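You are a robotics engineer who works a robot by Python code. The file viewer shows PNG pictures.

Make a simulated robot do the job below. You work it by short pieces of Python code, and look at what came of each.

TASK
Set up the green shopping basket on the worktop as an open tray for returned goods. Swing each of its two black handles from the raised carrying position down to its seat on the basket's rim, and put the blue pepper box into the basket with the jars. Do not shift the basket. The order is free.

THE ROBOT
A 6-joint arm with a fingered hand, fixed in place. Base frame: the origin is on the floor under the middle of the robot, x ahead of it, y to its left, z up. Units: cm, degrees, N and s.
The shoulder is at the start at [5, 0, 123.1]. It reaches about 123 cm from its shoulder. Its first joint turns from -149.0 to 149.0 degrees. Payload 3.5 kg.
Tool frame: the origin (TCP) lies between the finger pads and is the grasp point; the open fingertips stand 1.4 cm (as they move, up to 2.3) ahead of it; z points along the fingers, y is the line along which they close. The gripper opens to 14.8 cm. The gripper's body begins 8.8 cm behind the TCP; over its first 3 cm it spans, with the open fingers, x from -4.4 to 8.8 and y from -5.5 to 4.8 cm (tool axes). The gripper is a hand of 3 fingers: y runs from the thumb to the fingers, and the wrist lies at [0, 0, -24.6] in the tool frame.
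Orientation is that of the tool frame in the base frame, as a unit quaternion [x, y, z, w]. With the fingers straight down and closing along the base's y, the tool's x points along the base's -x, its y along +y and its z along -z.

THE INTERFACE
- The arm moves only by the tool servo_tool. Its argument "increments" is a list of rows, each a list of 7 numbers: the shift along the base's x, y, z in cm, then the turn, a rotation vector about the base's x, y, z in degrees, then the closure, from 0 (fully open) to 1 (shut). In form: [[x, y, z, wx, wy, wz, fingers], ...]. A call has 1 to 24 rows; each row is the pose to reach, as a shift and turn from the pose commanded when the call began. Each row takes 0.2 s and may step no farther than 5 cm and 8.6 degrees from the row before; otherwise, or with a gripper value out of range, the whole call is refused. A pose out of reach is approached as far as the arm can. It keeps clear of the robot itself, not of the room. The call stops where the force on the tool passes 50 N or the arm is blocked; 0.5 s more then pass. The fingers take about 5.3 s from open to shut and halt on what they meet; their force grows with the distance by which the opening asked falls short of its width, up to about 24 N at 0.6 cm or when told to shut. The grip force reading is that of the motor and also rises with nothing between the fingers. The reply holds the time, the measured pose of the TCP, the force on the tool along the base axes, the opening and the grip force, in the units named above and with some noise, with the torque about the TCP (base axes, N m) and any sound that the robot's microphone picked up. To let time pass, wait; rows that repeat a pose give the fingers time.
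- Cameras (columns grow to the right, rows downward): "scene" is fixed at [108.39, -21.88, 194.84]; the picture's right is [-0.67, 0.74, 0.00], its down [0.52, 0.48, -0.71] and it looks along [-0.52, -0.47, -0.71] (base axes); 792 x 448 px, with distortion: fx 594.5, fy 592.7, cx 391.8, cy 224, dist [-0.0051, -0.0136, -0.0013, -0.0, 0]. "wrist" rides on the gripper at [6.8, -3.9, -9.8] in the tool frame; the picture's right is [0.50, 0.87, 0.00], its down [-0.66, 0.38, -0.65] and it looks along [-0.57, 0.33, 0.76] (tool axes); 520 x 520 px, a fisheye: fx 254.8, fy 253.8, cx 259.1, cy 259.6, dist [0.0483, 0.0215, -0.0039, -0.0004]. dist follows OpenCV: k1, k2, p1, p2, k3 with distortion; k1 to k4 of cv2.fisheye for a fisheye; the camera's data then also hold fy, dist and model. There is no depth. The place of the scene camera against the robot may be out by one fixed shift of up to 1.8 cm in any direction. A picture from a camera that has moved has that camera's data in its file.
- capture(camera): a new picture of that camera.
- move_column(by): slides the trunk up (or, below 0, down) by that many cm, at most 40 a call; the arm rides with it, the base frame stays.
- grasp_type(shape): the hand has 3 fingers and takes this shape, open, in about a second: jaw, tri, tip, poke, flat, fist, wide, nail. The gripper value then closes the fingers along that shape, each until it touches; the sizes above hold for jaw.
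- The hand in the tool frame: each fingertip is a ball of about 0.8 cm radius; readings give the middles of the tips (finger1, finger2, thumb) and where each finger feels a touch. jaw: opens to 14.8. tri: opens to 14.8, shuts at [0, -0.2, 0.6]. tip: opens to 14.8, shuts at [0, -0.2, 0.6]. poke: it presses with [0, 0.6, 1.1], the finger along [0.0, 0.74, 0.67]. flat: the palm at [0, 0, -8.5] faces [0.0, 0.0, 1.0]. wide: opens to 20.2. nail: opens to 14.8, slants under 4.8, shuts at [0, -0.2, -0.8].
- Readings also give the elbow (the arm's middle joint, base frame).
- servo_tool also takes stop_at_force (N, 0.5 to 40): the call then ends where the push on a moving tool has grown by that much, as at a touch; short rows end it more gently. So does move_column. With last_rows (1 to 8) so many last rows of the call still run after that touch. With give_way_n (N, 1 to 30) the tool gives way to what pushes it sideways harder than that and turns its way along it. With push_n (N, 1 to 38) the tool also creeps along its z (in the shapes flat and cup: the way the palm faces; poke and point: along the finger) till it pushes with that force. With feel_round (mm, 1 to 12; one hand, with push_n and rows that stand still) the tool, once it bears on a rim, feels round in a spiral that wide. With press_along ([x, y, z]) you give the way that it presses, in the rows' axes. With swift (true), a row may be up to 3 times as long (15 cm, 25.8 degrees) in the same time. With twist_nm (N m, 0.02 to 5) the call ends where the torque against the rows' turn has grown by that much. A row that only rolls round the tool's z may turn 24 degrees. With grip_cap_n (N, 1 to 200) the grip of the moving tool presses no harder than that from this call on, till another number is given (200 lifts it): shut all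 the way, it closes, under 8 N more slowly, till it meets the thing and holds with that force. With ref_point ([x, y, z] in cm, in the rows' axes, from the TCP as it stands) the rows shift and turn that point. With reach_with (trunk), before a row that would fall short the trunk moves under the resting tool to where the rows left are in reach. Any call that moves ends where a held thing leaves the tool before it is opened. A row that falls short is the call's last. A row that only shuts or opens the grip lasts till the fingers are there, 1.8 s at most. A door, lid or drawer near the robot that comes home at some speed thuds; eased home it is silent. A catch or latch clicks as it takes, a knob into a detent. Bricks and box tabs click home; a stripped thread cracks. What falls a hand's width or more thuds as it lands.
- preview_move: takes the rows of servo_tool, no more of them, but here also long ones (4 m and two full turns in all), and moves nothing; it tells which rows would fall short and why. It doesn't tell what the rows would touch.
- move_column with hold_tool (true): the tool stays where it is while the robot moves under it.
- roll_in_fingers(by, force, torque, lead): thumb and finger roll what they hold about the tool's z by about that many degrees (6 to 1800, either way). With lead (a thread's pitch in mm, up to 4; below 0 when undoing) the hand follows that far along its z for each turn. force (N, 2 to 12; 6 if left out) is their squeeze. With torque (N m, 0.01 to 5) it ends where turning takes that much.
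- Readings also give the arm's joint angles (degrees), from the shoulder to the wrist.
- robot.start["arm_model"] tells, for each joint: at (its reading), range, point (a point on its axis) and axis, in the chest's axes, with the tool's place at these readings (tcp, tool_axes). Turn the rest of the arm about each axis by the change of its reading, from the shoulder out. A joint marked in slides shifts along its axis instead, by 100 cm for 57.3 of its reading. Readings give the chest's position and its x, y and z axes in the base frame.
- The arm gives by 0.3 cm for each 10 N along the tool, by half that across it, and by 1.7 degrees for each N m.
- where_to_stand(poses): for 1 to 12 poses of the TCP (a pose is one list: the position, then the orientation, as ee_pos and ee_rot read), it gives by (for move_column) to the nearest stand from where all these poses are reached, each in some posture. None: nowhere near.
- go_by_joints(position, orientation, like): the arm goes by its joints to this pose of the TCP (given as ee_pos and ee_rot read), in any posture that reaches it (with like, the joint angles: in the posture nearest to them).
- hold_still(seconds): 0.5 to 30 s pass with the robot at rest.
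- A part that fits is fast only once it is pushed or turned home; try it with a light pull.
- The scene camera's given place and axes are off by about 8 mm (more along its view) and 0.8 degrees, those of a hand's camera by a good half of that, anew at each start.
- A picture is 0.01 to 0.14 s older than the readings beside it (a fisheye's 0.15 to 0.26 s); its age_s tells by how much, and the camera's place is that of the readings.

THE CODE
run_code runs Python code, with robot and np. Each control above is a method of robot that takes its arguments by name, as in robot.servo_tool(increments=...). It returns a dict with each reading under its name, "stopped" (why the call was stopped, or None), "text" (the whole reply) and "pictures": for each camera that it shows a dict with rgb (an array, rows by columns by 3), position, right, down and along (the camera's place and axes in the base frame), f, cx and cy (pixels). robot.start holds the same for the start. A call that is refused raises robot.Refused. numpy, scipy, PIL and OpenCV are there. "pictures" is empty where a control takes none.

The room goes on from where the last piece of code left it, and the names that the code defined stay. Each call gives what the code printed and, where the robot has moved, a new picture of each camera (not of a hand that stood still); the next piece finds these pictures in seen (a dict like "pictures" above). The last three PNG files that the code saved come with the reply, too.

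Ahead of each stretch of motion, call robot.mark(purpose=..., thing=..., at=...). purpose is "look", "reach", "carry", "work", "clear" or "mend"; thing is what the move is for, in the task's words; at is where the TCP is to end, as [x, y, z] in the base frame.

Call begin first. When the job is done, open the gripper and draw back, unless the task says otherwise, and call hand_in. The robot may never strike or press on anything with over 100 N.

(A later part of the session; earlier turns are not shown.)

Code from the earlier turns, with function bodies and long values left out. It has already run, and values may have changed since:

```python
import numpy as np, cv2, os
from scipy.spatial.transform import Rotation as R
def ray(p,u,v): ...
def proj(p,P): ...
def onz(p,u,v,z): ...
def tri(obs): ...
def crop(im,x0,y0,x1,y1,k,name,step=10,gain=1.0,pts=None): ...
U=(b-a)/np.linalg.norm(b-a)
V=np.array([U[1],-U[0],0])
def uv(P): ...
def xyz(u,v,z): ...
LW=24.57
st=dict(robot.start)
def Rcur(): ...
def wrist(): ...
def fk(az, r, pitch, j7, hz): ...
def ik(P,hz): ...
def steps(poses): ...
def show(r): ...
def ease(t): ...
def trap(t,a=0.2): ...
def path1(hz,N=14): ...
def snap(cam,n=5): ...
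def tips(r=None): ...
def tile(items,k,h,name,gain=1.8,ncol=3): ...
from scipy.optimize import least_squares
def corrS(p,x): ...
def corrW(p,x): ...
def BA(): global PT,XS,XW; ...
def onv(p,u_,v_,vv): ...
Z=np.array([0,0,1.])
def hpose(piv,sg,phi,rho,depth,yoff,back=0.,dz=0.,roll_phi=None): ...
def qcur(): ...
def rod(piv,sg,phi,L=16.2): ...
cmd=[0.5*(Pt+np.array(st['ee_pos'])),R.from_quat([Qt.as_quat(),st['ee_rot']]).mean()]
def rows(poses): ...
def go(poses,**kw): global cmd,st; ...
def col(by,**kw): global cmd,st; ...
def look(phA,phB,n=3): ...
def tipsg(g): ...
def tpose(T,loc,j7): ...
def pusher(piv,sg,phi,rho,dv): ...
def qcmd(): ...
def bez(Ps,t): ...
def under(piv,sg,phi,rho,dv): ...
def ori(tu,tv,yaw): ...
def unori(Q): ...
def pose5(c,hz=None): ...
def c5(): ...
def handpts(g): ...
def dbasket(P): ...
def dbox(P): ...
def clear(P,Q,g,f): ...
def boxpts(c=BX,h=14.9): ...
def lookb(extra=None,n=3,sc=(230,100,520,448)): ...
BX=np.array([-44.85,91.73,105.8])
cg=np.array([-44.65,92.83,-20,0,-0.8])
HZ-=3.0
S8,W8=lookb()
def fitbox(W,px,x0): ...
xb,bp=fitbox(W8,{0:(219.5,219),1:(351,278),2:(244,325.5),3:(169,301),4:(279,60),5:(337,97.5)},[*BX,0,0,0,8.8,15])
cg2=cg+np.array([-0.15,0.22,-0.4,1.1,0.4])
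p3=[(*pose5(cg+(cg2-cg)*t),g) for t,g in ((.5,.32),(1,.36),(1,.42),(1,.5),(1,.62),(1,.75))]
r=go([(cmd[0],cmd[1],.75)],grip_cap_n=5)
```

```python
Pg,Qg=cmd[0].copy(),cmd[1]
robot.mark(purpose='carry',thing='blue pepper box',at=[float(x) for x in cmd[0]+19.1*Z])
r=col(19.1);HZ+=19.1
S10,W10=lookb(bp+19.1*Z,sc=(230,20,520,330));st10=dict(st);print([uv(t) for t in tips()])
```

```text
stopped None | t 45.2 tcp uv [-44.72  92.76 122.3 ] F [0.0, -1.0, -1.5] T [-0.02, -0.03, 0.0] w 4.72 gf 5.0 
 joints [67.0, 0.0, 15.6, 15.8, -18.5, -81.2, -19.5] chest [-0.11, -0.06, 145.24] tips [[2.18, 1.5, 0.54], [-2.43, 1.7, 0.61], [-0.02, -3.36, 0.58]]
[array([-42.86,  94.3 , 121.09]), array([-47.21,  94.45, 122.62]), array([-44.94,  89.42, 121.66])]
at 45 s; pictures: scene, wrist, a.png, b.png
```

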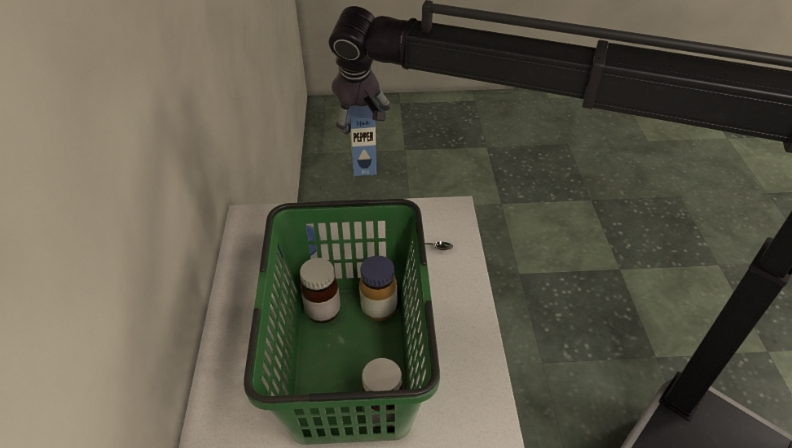

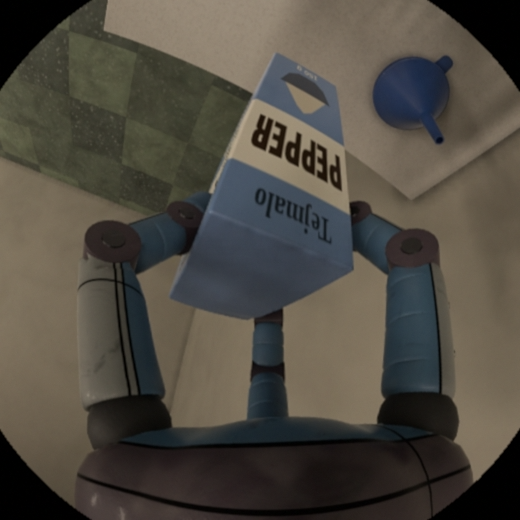

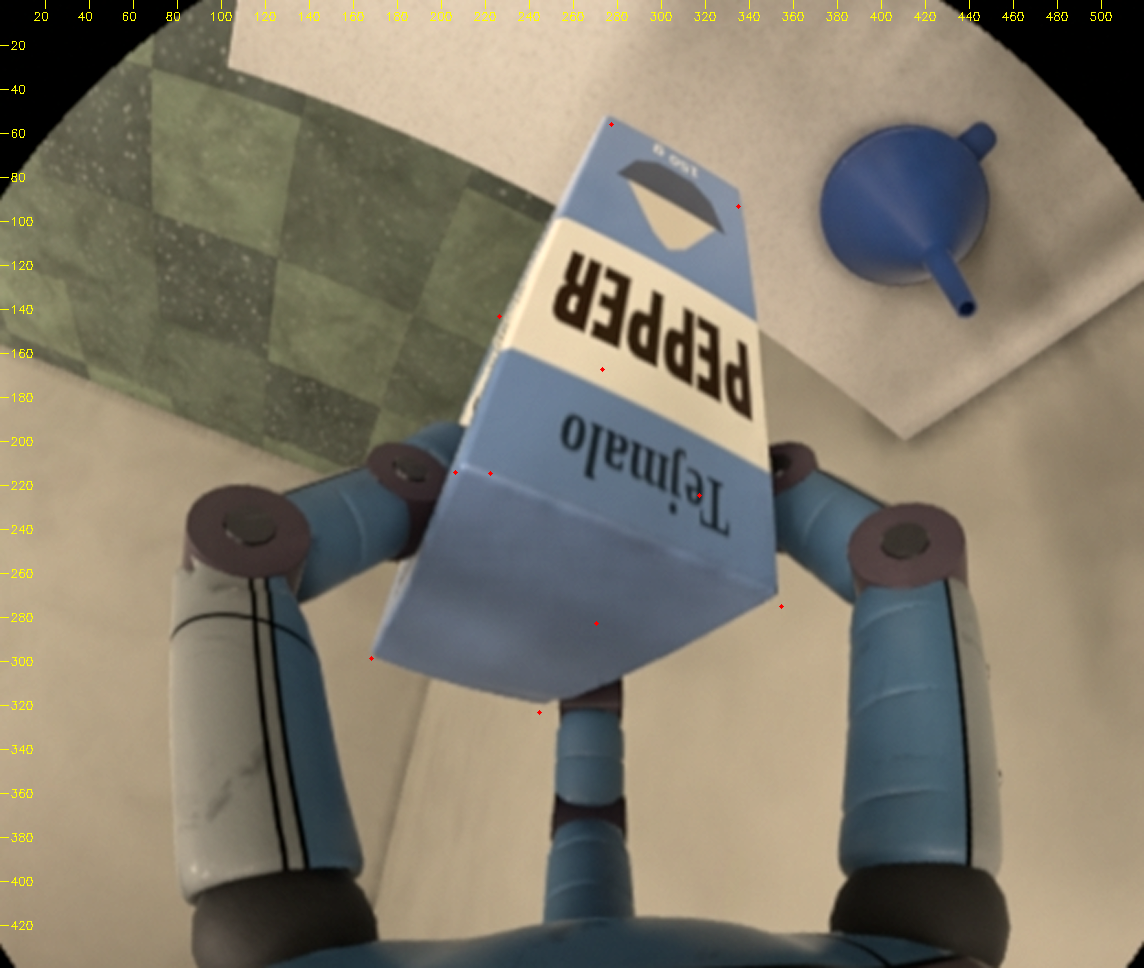

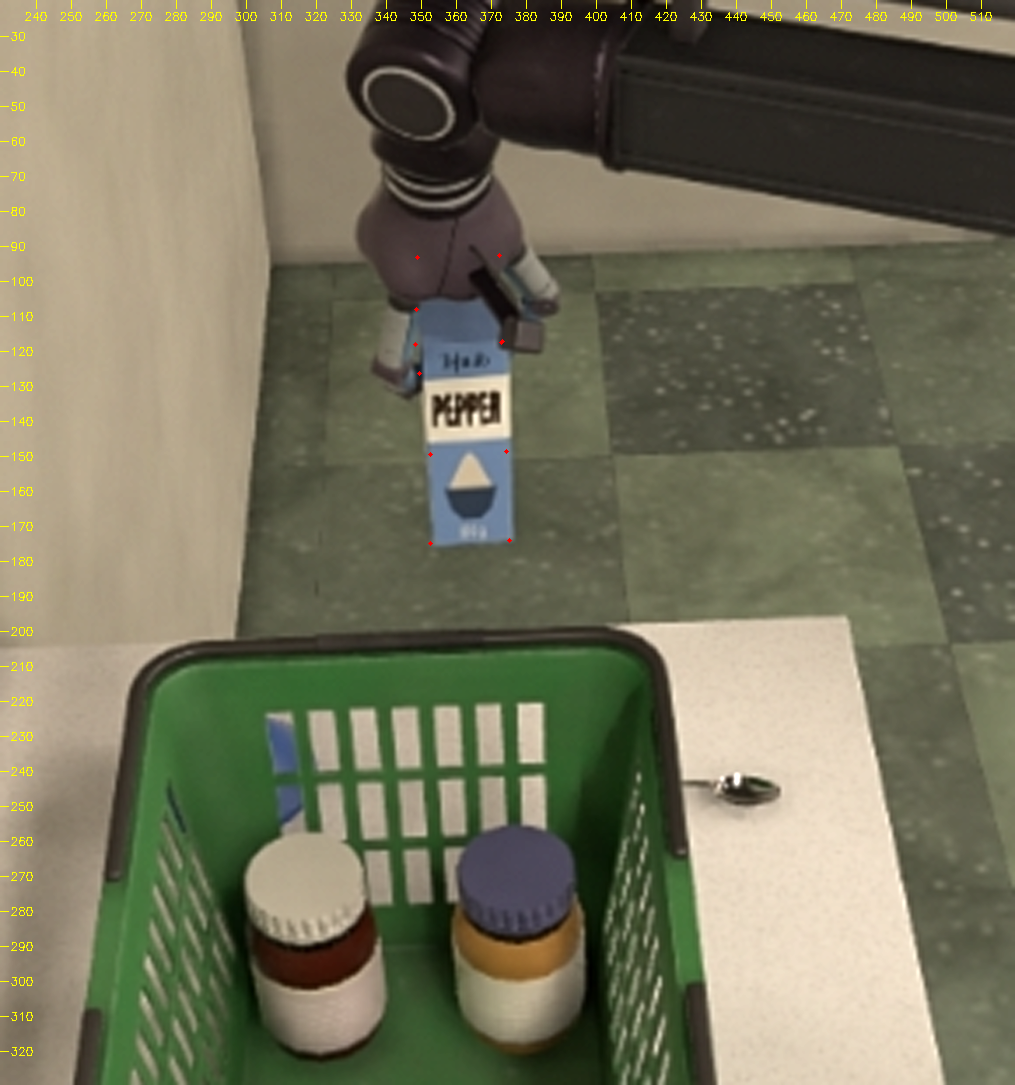

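```python
Sc=corrS(S10,XS)
print('jar feet',uv(onz(Sc,321,322,91.3)),uv(onz(Sc,378,320.5,91.3)))
for z in (101,102,103,104):print(z,[uv(onz(Sc,*q,z)) for q in ((316.5,270),(377,268),(381.5,374.5))])
print('floor',[uv(onz(Sc,*q,91.2)) for q in ((348,290.5),(296,360),(403,350))])
bl=Qg.inv().apply(bp-Pg)
edges=[(4,5),(5,6),(6,7),(7,4),(0,4),(1,5),(2,6),(3,7)]
BL=np.vstack([bl[a]+(bl[b]-bl[a])*t for a,b in edges for t in np.linspace(0,1,8)])
c0=c5();ce=np.array([-4.3,97.2,-21.0,1.0,-0.4]);print(c0)
pp=[];N=24
for i in range(1,N+1):
    t=trap(i/N,.2)
    # wrist glides evenly; the tilt rises, holds over the rim, and eases out
    tu=np.interp(t,[0,1],[c0[2],ce[2]])-34*(ease(min(t/.55,1)))*ease(min((1-t)/.3,1))
    u=bez([c0[0],c0[0]+2,-30,ce[0]-6,ce[0]],t)
    c=c0+(ce-c0)*t;c[0]=u;c[2]=tu
    pp.append((*pose5(c),.75))
print(steps(pp))
for P,Q,g in pp:
    w=P+Q.apply(BL);q=np.array([uv(x) for x in w]);d=np.hypot(q[:,0]+26.5,np.maximum(q[:,2]-114.2,0)).min()-.8
    print(uv(P),'wrist',uv(P-LW*Q.as_matrix()[:,2]),round(unori(Q)[0]),'low',q[q[:,2].argmin()],round(d,1))
print(robot.preview_move(increments=rows(pp))['text'])
```

```text
jar feet [-14.78 101.62  91.3 ] [-14.68  89.62  91.3 ]
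101 [array([-20.95, 101.94, 101.  ]), array([-20.98,  89.47, 101.  ]), array([  3.85,  89.1 , 101.  ])]
102 [array([-20.1, 101.8, 102. ]), array([-20.13,  89.46, 102.  ]), array([  4.43,  89.1 , 102.  ])]
103 [array([-19.26, 101.65, 103.  ]), array([-19.28,  89.44, 103.  ]), array([  5.02,  89.09, 103.  ])]
104 [array([-18.41, 101.51, 104.  ]), array([-18.43,  89.43, 104.  ]), array([  5.6 ,  89.08, 104.  ])]
floor [array([-23.05,  96.08,  91.2 ]), array([ -5.81, 106.19,  91.2 ]), array([-7.3, 84.7, 91.2])]
[-44.8   93.05 -20.4    1.1   -0.4 ]
(np.float64(3.3971331480842966), np.float64(8.682187733537567))
[-44.75  93.07 122.18] wrist [-36.19  92.61 145.2 ] -20 low [-49.52  94.36 109.69] 13.2
[-44.6   93.14 122.2 ] wrist [-35.96  92.68 145.2 ] -21 low [-49.4   94.43 109.73] 13.1
[-44.26  93.25 122.29] wrist [-35.38  92.79 145.2 ] -21 low [-40.16  94.48 109.81] 12.8
[-43.63  93.41 122.54] wrist [-34.14  92.95 145.2 ] -23 low [-39.87  94.64 109.95] 12.4
[-42.57  93.61 123.06] wrist [-31.94  93.16 145.2 ] -26 low [-39.46  94.84 110.29] 11.8
[-41.15  93.83 123.86] wrist [-28.98  93.38 145.2 ] -30 low [-38.94  95.06 110.9 ] 11.0
[-39.43  94.04 124.9 ] wrist [-25.6   93.61 145.2 ] -34 low [-38.27  95.28 111.81] 10.1
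[-37.46  94.26 126.14] wrist [-21.96  93.84 145.2 ] -39 low [-37.41  95.5  113.  ] 9.2
[-35.26  94.48 127.48] wrist [-18.24  94.06 145.2 ] -44 low [-36.29  95.71 114.39] 8.3
[-32.86  94.69 128.8 ] wrist [-14.57  94.29 145.2 ] -48 low [-34.87  95.93 115.82] 7.4
[-30.29  94.91 129.94] wrist [-11.04  94.52 145.2 ] -52 low [-33.08  96.14 117.1 ] 6.4
[-27.59  95.12 130.73] wrist [ -7.74  94.74 145.2 ] -54 low [-30.9   96.36 118.01] 5.0
[-24.81  95.34 131.02] wrist [ -4.75  94.96 145.2 ] -55 low [-28.3   96.58 118.35] 3.7
[-21.98  95.56 131.03] wrist [ -1.91  95.18 145.2 ] -55 low [-25.48  96.79 118.36] 3.5
[-19.15  95.77 131.04] wrist [  0.93  95.39 145.2 ] -55 low [-22.65  97.01 118.37] 4.8
[-16.37  95.99 131.02] wrist [  3.69  95.61 145.2 ] -55 low [-19.86  97.22 118.35] 6.4
[-13.69  96.21 129.83] wrist [  5.48  95.82 145.2 ] -51 low [-16.41  97.44 116.98] 6.7
[-11.17  96.42 127.57] wrist [  5.94  96.03 145.2 ] -44 low [-12.27  97.65 114.47] 6.3
[ -8.86  96.64 125.19] wrist [  5.39  96.23 145.2 ] -35 low [ -7.97  97.86 112.08] 9.0
[ -6.95  96.84 123.48] wrist [  4.52  96.42 145.2 ] -28 low [ -4.33  98.06 110.6 ] 12.4
[ -5.66  97.   122.65] wrist [  4.09  96.58 145.2 ] -23 low [ -2.04  98.21 110.02] 14.6
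[ -4.86  97.11 122.34] wrist [  4.14  96.69 145.2 ] -21 low [ -0.83  98.32 109.83] 15.8
[ -4.43  97.18 122.27] wrist [  4.38  96.76 145.2 ] -21 low [ -0.3   98.39 109.79] 16.3
[ -4.3   97.2  122.27] wrist [  4.5   96.78 145.2 ] -21 low [ -0.16  98.41 109.79] 16.5
every row is in reach
fingertips at the last pose, as now bent (base frame): [[72.3, -71.9, 121.1], [69.4, -75.0, 122.7], [67.4, -69.9, 121.6]]
at 45 s; pictures: scene, wrist
```

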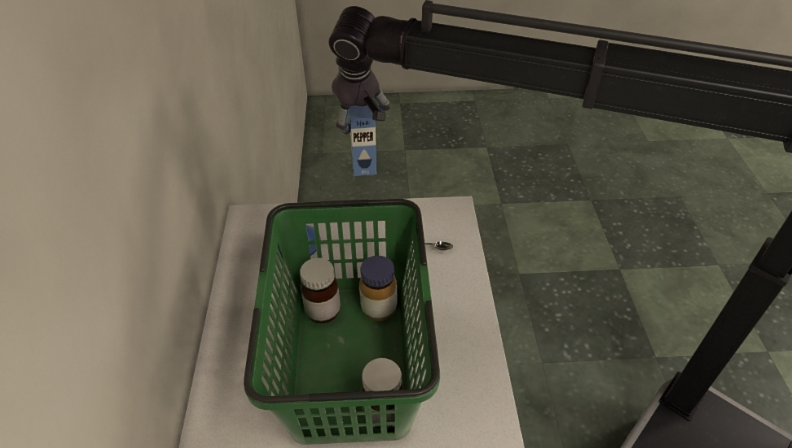

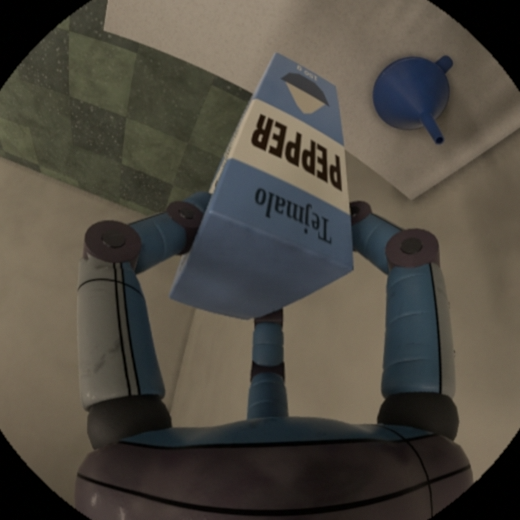

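```python
def wpose(wu,wv,tu,tv=1.05,yaw=-0.4):
    Q=ori(tu,tv,yaw);return xyz(wu,wv,HZ)+LW*Q.as_matrix()[:,2],Q
w0=uv(cmd[0]-LW*cmd[1].as_matrix()[:,2])
def rimgap(P,Q):
    q=np.array([uv(x) for x in P+Q.apply(BL)]);return np.hypot(q[:,0]+26.5,np.maximum(q[:,2]-114.2,0)).min()-.8
pa=[];N=12
for i in range(1,N+1):
    t=trap(i/N,.3);pa.append((*wpose(w0[0]+(-11-w0[0])*t,w0[1]+(94.5-w0[1])*t,-20.4+(-54+20.4)*t),.75))
print(steps(pa),[round(float(rimgap(P,Q)),1) for P,Q,g in pa])
Pend=wpose(4.5,96.8,-21)[0]
robot.mark(purpose='carry',thing='blue pepper box',at=[float(x) for x in Pend-18.7*Z])
r=go(pa)
S11,W11=lookb(np.array(st['ee_pos'])+Rcur().apply(bl),sc=(230,20,520,330));st11=dict(st)
```

```text
(np.float64(2.124410559560113), np.float64(3.9999450701094554)) [13.1, 12.8, 12.2, 11.4, 10.6, 9.7, 9.0, 8.5, 8.1, 7.9, 7.8, 7.8]
stopped None | t 48.2 tcp uv [-30.92  94.67 130.78] F [0.7, 0.0, -1.4] T [0.01, -0.04, 0.0] w 4.73 gf 5.0 
 joints [52.2, 0.0, 14.4, 14.6, -53.8, -83.3, -3.0] chest [0.04, -0.06, 145.23] tips [[2.25, 1.57, 0.6], [-2.43, 1.7, 0.61], [-0.02, -3.36, 0.58]]
   joints allow a turn about the tool's z of [170.0, -170.0]
 err [-0.04 -0.22  0.02] [-0.19 -0.27  0.46]
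at 48 s; pictures: scene, wrist, a.png, b.png
```

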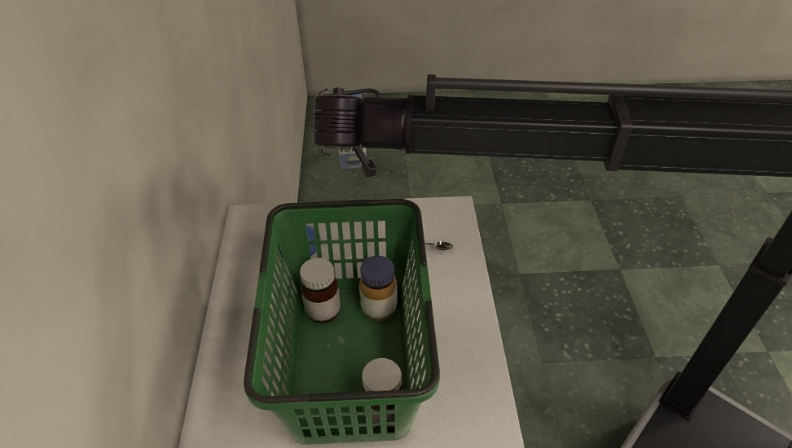

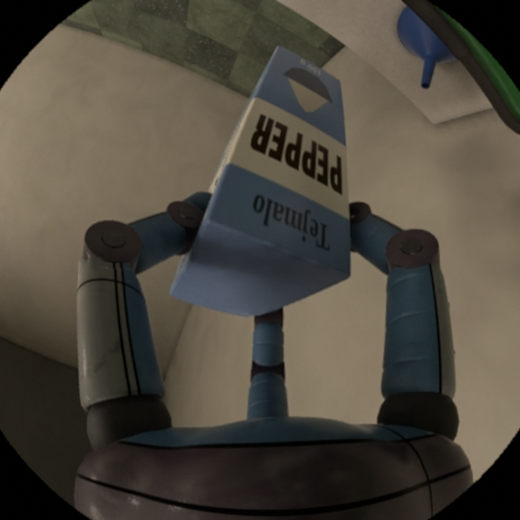

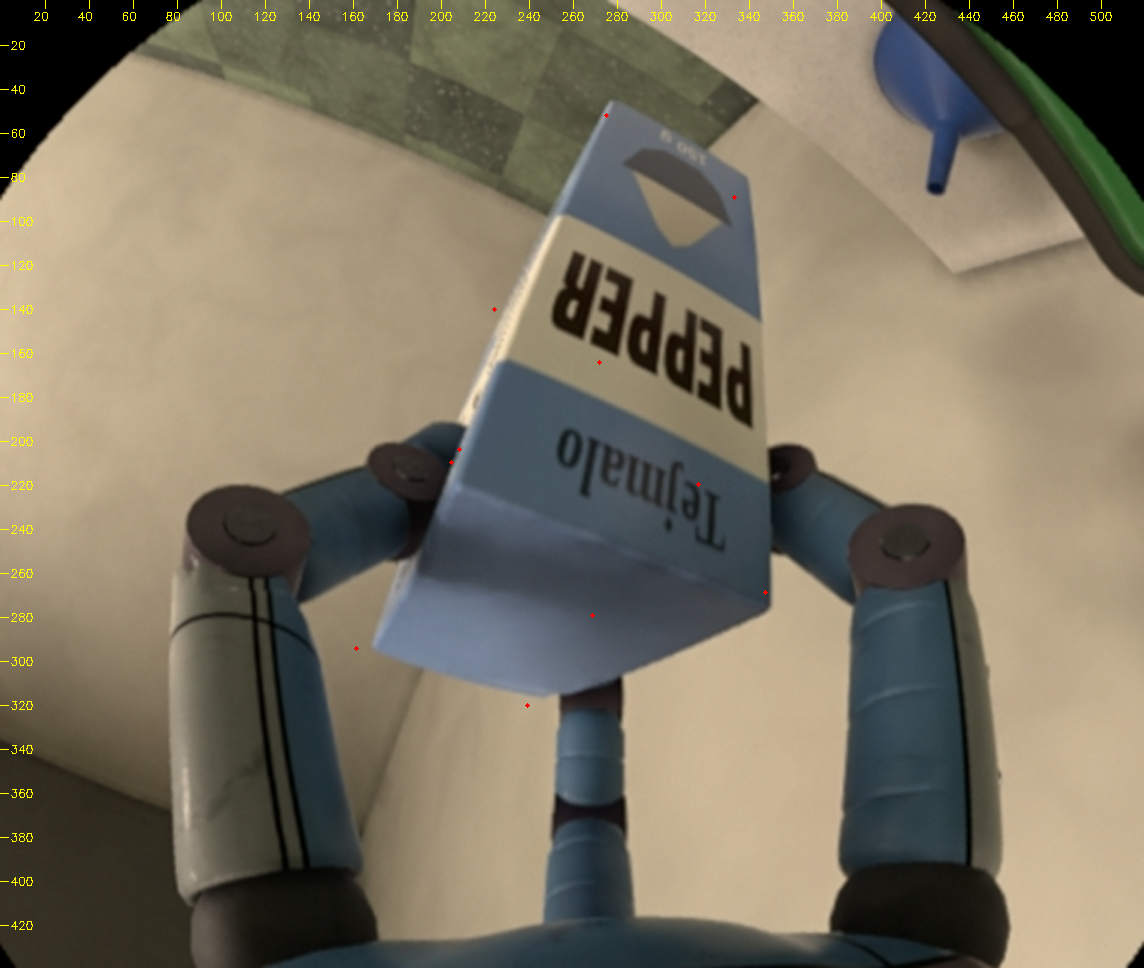

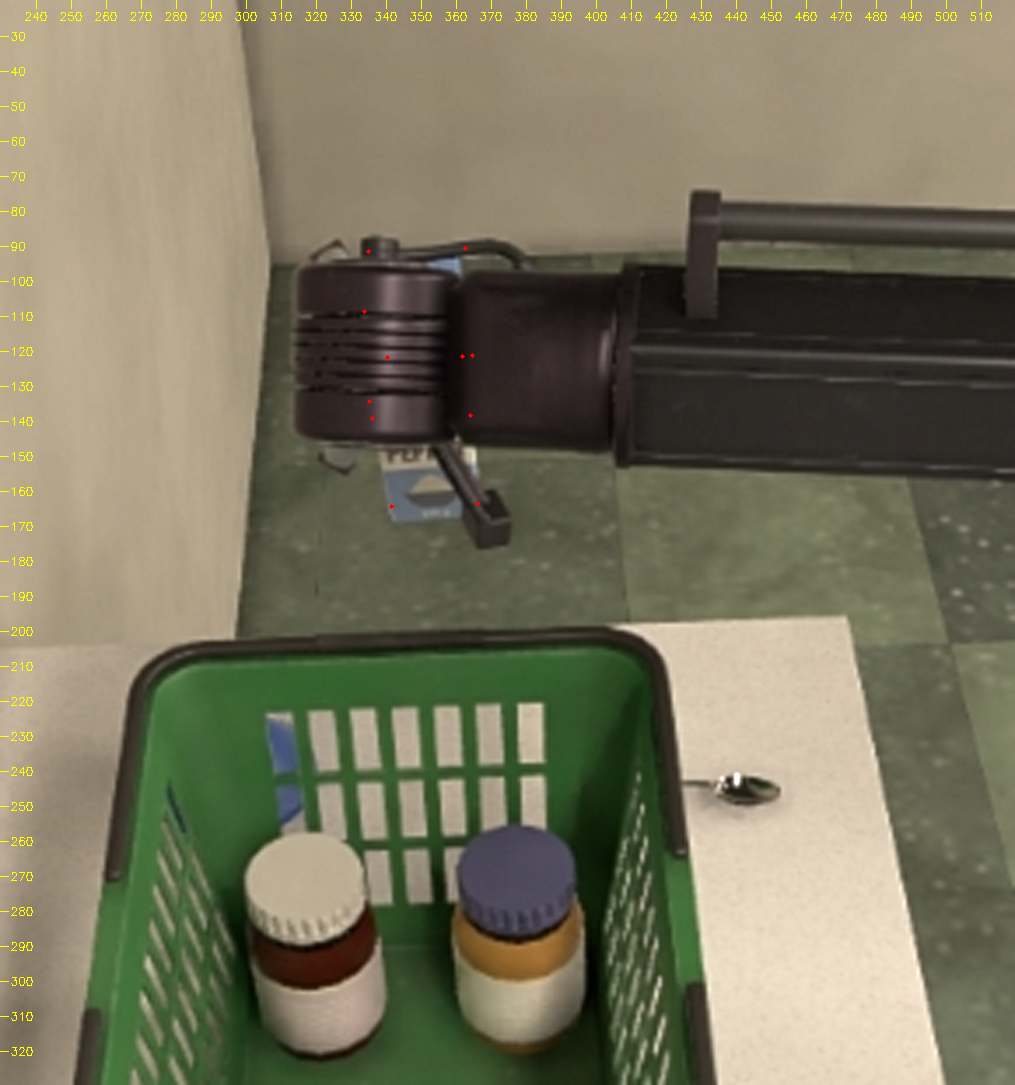

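```python
xb11,bp11=fitbox(W11,{0:(208,222),1:(350,275),2:(246,316),3:(169,293),4:(277.5,45),5:(339.5,80.5)},[-29.5,93.6,133,*(-30*V),8.8,15])
q=np.array([uv(x) for x in bp11]);print(q)
up=q[:4].mean(0)-q[4:].mean(0);tilt=np.degrees(np.arctan2(up[0],up[2]));print('tilt',tilt,np.degrees(np.arctan2(up[1],up[2])))
bl=Rcur().inv().apply(bp11-np.array(st['ee_pos']))
BL=np.vstack([bl[a]+(bl[b]-bl[a])*t for a,b in edges for t in np.linspace(0,1,8)])
tue=float(np.clip(-54+tilt+0.5,-27,-20))
wue=-4.6+LW*np.sin(np.radians(-tue))
pb=[];N=18
for i in range(1,N+1):
    s_=i/N;t=trap(min(s_/.8,1),.3);k=trap(max((s_-.42)/.58,0),.35)
    pb.append((*wpose(-11+(wue+11)*t,94.5+(97-94.5)*t,-54+(tue+54)*k),.75))
gaps=[round(float(rimgap(P,Q)),1) for P,Q,g in pb];print(steps(pb),gaps,tue)
assert min(gaps)>2
r=go(pb)
S12,W12=lookb(np.array(st['ee_pos'])+Rcur().apply(bl));st12=dict(st)
```

```text
[-29.96  93.75 133.12 -19.48  22.07   1.65   8.96  14.8 ] [ 0.5 -1.5 -1.   1.8  0.5  0.4  0.9  0.1 -0.6 -1.3 -0.6  0.6  0.8 -0.5]
[[-26.11  91.12 131.01]
 [-26.01  96.07 130.84]
 [-33.8   96.38 135.24]
 [-33.91  91.43 135.4 ]
 [-33.38  90.85 118.12]
 [-33.27  95.8  117.95]
 [-41.07  96.11 122.35]
 [-41.18  91.16 122.51]]
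tilt 29.421778486550178 1.2127354687529053
(np.float64(2.7708904843676856), np.float64(4.409278891344795)) [6.8, 6.3, 5.5, 4.5, 3.5, 3.0, 3.1, 3.8, 4.4, 4.8, 4.5, 5.7, 8.1, 10.7, 13.1, 14.9, 16.0, 16.3] -24.078221513449822
stopped None | t 52.3 tcp uv [ -4.42  97.15 122.79] F [0.0, 1.1, -1.5] T [-0.01, 0.03, 0.0] w 4.71 gf 5.3 
 joints [42.3, 0.0, 15.0, 15.2, -24.1, -89.7, 3.6] chest [0.05, -0.05, 145.23] tips [[2.07, 1.6, 0.47], [-2.28, 1.74, 0.56], [-0.02, -3.36, 0.58]]
   joints allow a turn about the tool's z of [160.0, -170.0]
 err [ 0.18 -0.29  0.02] [-0.21 -0.38  0.13]
at 53 s; pictures: scene, wrist, a.png, b.png
```

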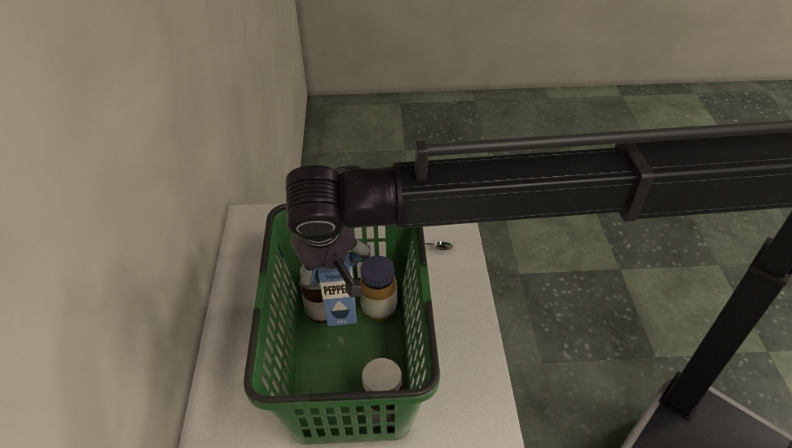

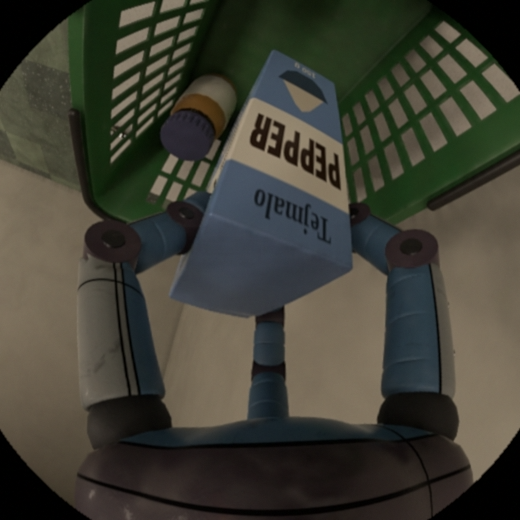

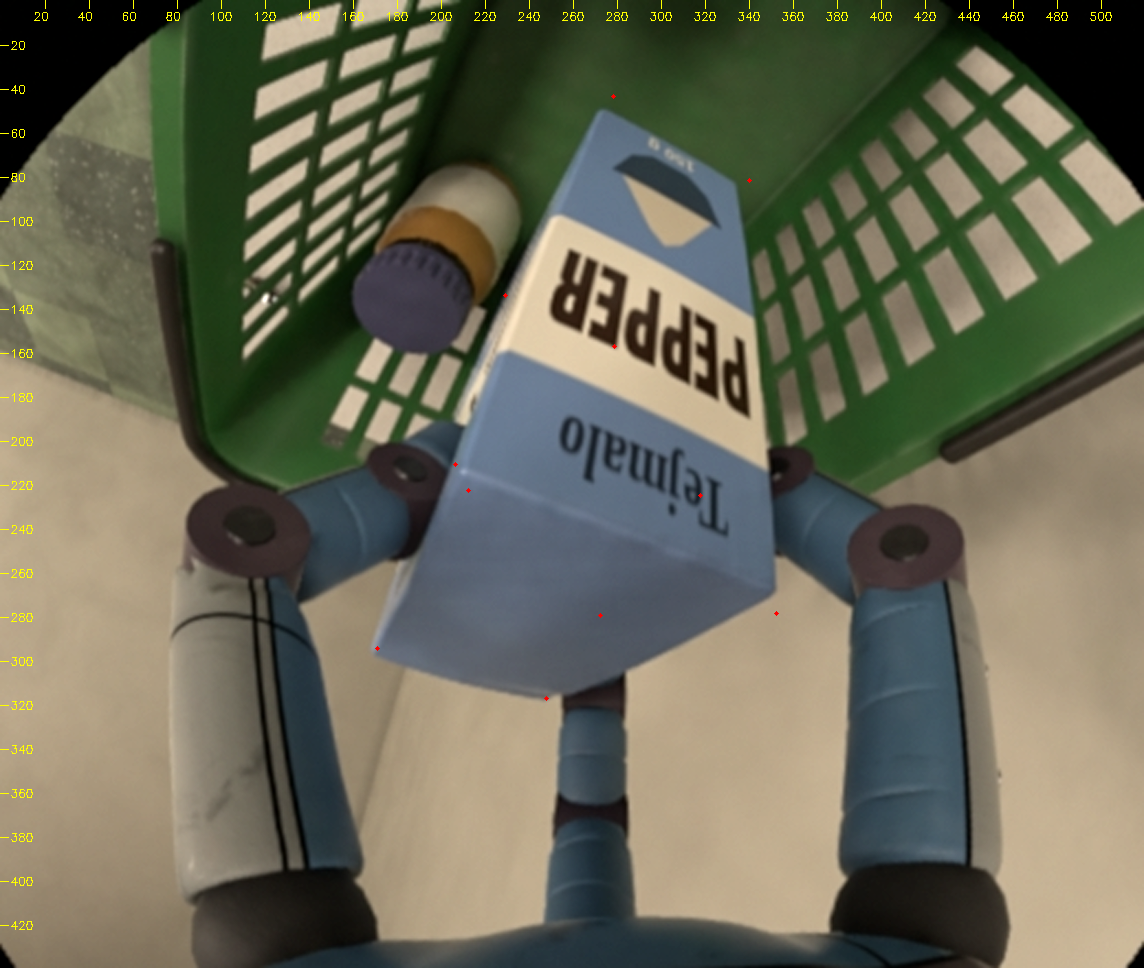

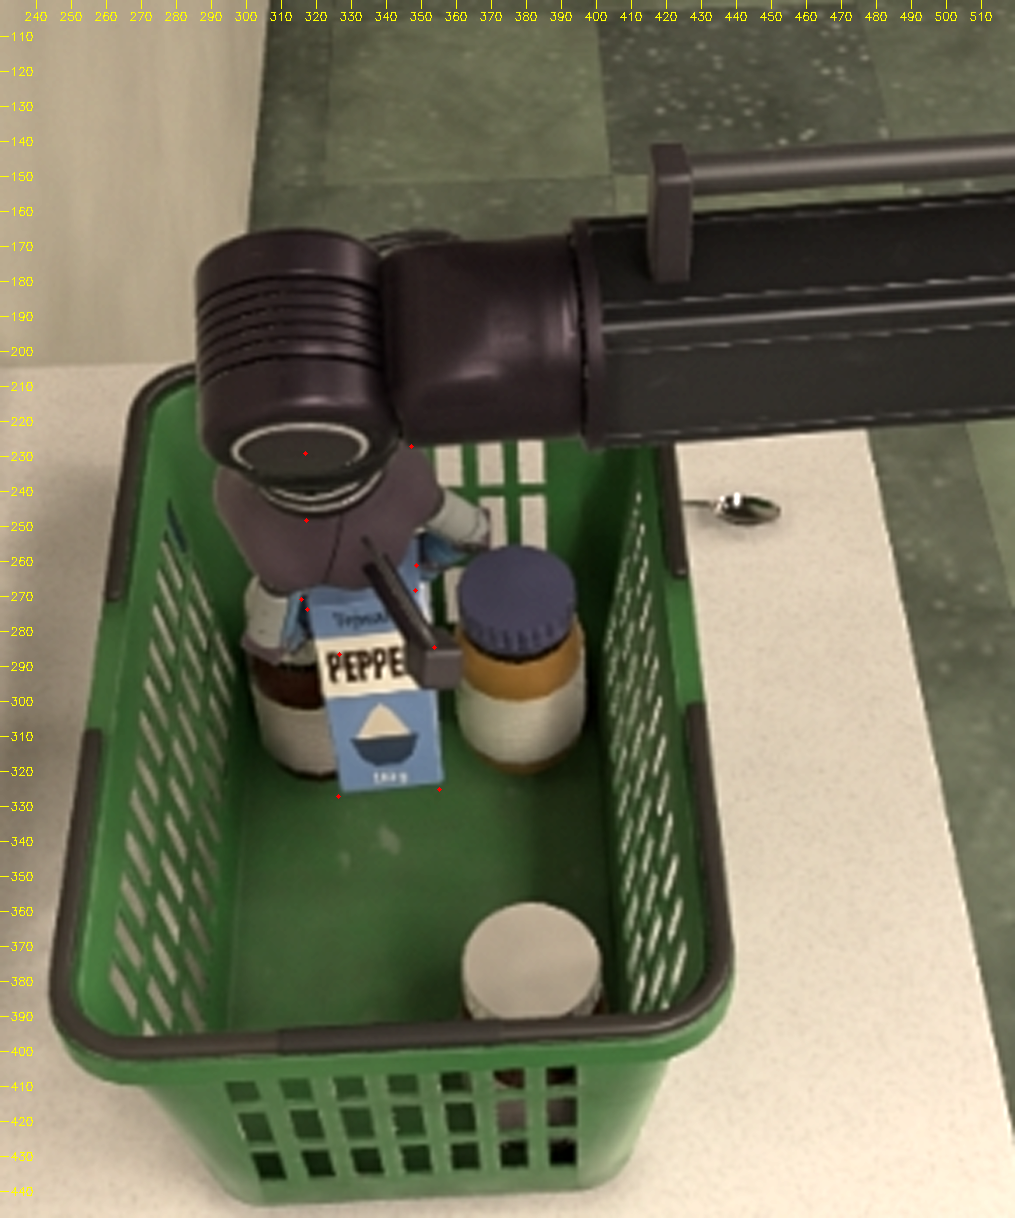

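```python
xb12,bp12=fitbox(W12,{0:(209,212),1:(352,268),2:(248,317),3:(169,296),4:(273,49),5:(333.5,82)},[-4.5,96,125.3,0,0,0,8.8,15])
q=np.array([uv(x) for x in bp12]);print(q[4:])
low=q[4:,2].min();d1=-(low-91.1-1.5);print(d1)
robot.mark(purpose='carry',thing='blue pepper box',at=[float(x) for x in cmd[0]+(d1-1.7)*Z])
r=col(float(d1));HZ+=d1
if r['stopped'] is None:
    r=col(-2.1,stop_at_force=2.0)
print(r['text'])
HZ=float(np.mean([r['chest position'][2],wrist()[2]]))
bl=Rcur().inv().apply(bp12-np.array(st12['ee_pos']))
S13,W13=lookb(np.array(st['ee_pos'])+Rcur().apply(bl));st13=dict(st)
```

```text
[ -4.64  96.12 125.23  -0.5    2.17   2.94   8.87  14.98] [ 0.3 -0.6 -0.7  0.7  0.1  1.3  0.9 -0.7 -0.6 -1.4 -0.2  0.8  0.4 -0. ]
[[ -0.84  93.12 110.17]
 [ -0.59  98.07 110.06]
 [ -9.44  98.52 110.35]
 [ -9.7   93.58 110.45]]
-17.460957064039675
stopped None | t 55.0 tcp uv [ -4.56  97.22 105.3 ] F [0.1, 0.4, -1.8] T [-0.03, -0.03, -0.04] w 4.69 gf 5.0 
 joints [42.3, 0.0, 15.0, 15.2, -24.1, -89.7, 3.6] chest [0.03, -0.06, 127.67] tips [[2.07, 1.6, 0.47], [-2.28, 1.74, 0.56], [-0.02, -3.36, 0.58]]
stopped the force on the tool changed by as much as was asked; the commanded pose is now the measured one | t 56.8 tcp uv [ -4.46  97.26 103.96] F [-0.7, -0.1, -0.8] T [0.0, -0.02, 0.03] w 4.69 gf 5.2 
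 joints [42.3, 0.0, 15.0, 15.2, -24.1, -89.8, 3.5] chest [0.01, 0.03, 126.26] tips [[2.1, 1.54, 0.37], [-2.28, 1.74, 0.56], [-0.02, -3.36, 0.58]]
time_s: 56.8
ee_pos: [69.89, -72.58, 103.96]
ee_rot: [0.906, 0.368, -0.187, 0.091]
ft_force: [-0.7, -0.1, -0.8]
torque: [0.0, -0.02, 0.03]
gripper_width: 4.69
gripper_force: 5.2
shape: jaw
fingertips: [[2.1, 1.54, 0.37], [-2.28, 1.74, 0.56], [-0.02, -3.36, 0.58]]
joint angles: [42.3, 0.0, 15.0, 15.2, -24.1, -89.8, 3.5]
elbow: [69.04, -58.59, 126.36]
trunk travel left (down, up): [-77.7, 19.3]
chest position: [0.01, 0.03, 126.26]
chest axes: [[1.0, -0.0001, -0.0001], [0.0001, 1.0, 0.0002], [0.0001, -0.0002, 1.0]]
stopped: the force on the tool changed by as much as was asked; the commanded pose is now the measured one
at 57 s; pictures: scene, wrist, a.png, b.png
```

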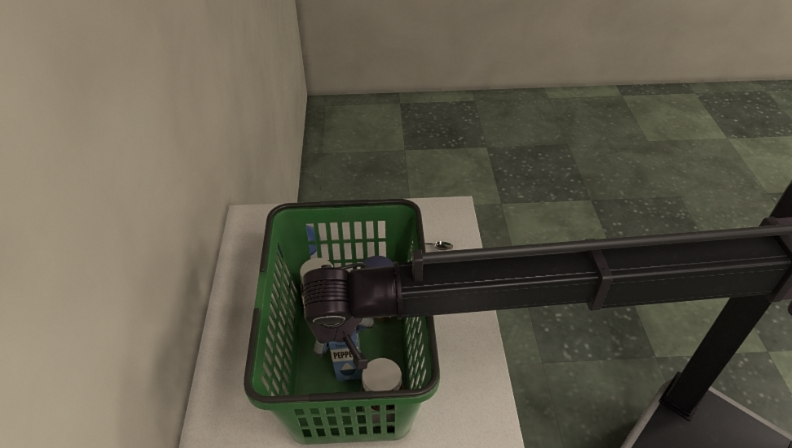

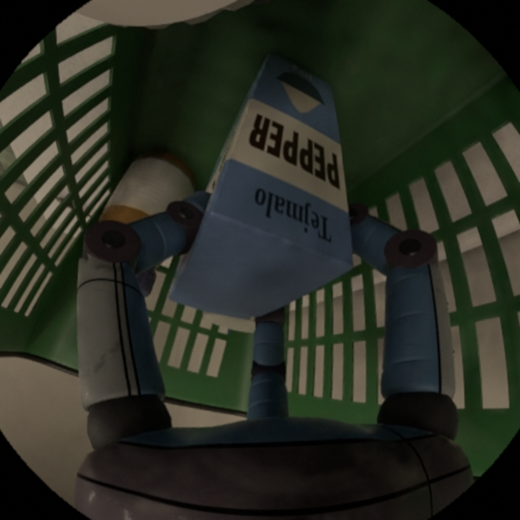

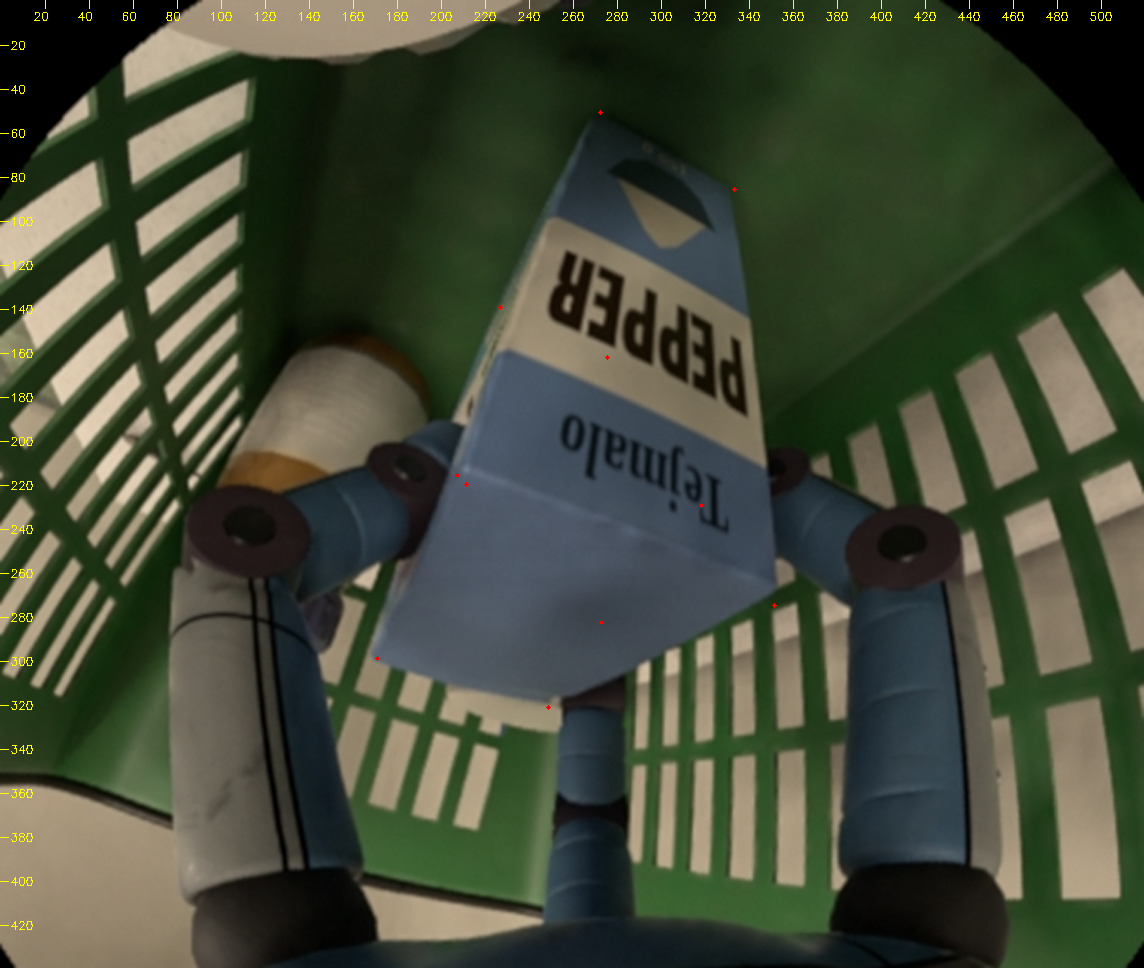

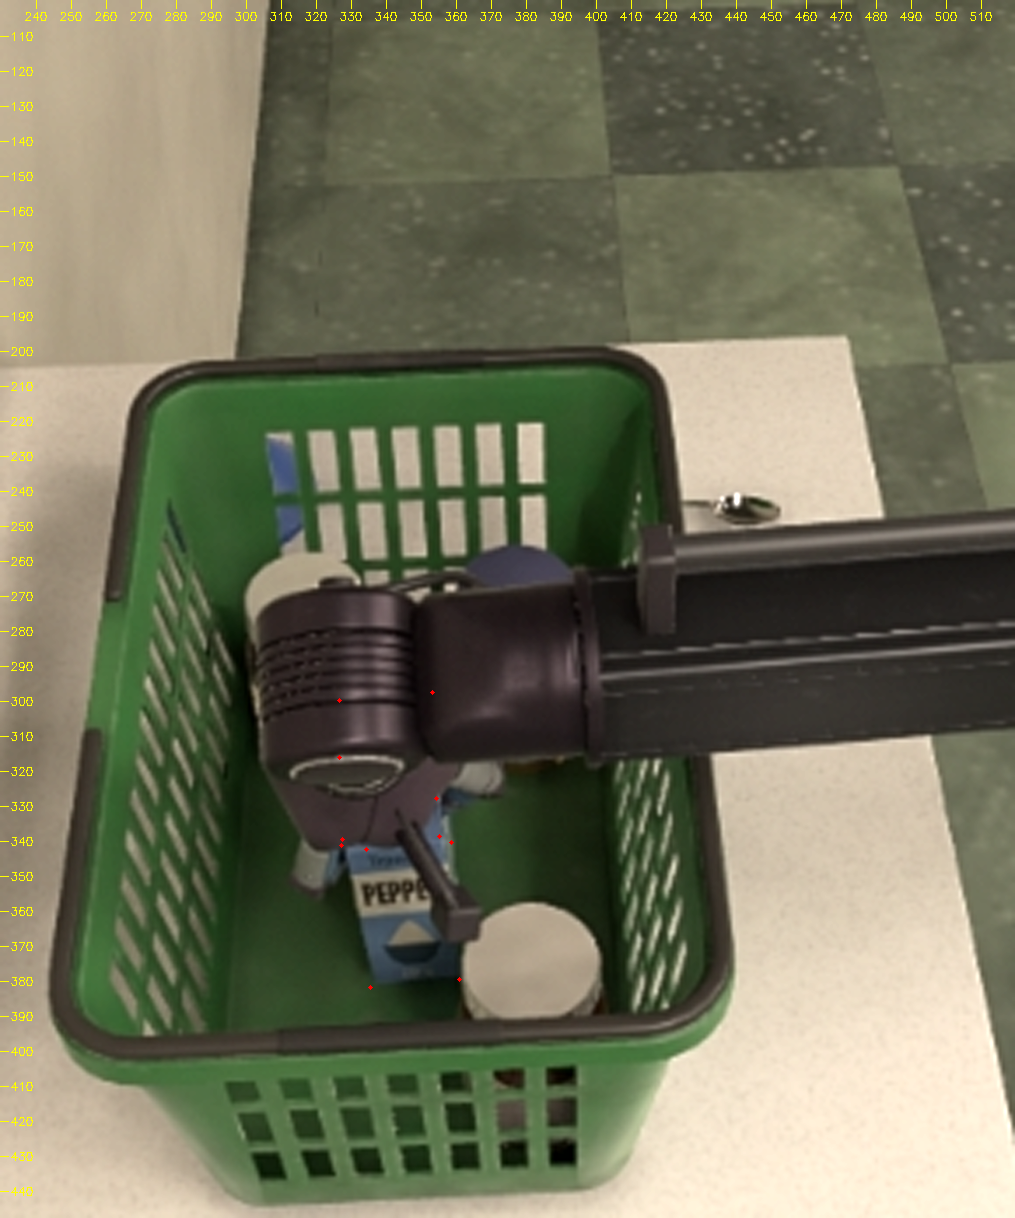

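```python
robot.mark(purpose='clear',thing='blue pepper box',at=[float(x) for x in cmd[0]+19*Z])
r=go([(cmd[0],cmd[1],g) for g in (.55,.42,.27)])
S14,W14=lookb(np.array(st['ee_pos'])+Rcur().apply(bl));st14=dict(st)
print([uv(t) for t in tips()])
```

```text
stopped None | t 59.2 tcp uv [ -4.44  97.24 103.83] F [-0.7, -0.7, 0.1] T [0.02, 0.0, -0.02] w 10.67 gf 0.0 
 joints [42.3, 0.0, 15.0, 15.2, -24.1, -89.8, 3.5] chest [0.01, 0.1, 126.19] tips [[5.25, 3.03, 0.6], [-5.31, 3.04, 0.6], [-0.02, -6.22, 0.57]]
   mean force [-0.24, -0.11, 0.01]
   joints allow a turn about the tool's z of [160.0, -170.0]
 err [ 0.01 -0.01 -0.13] [-0.01 -0.03 -0.15]
[array([  0.11, 100.35, 101.24]), array([ -9.54, 100.23, 105.52]), array([ -4.69,  91.04, 103.14])]
at 59 s; pictures: scene, wrist, a.png, b.png
```

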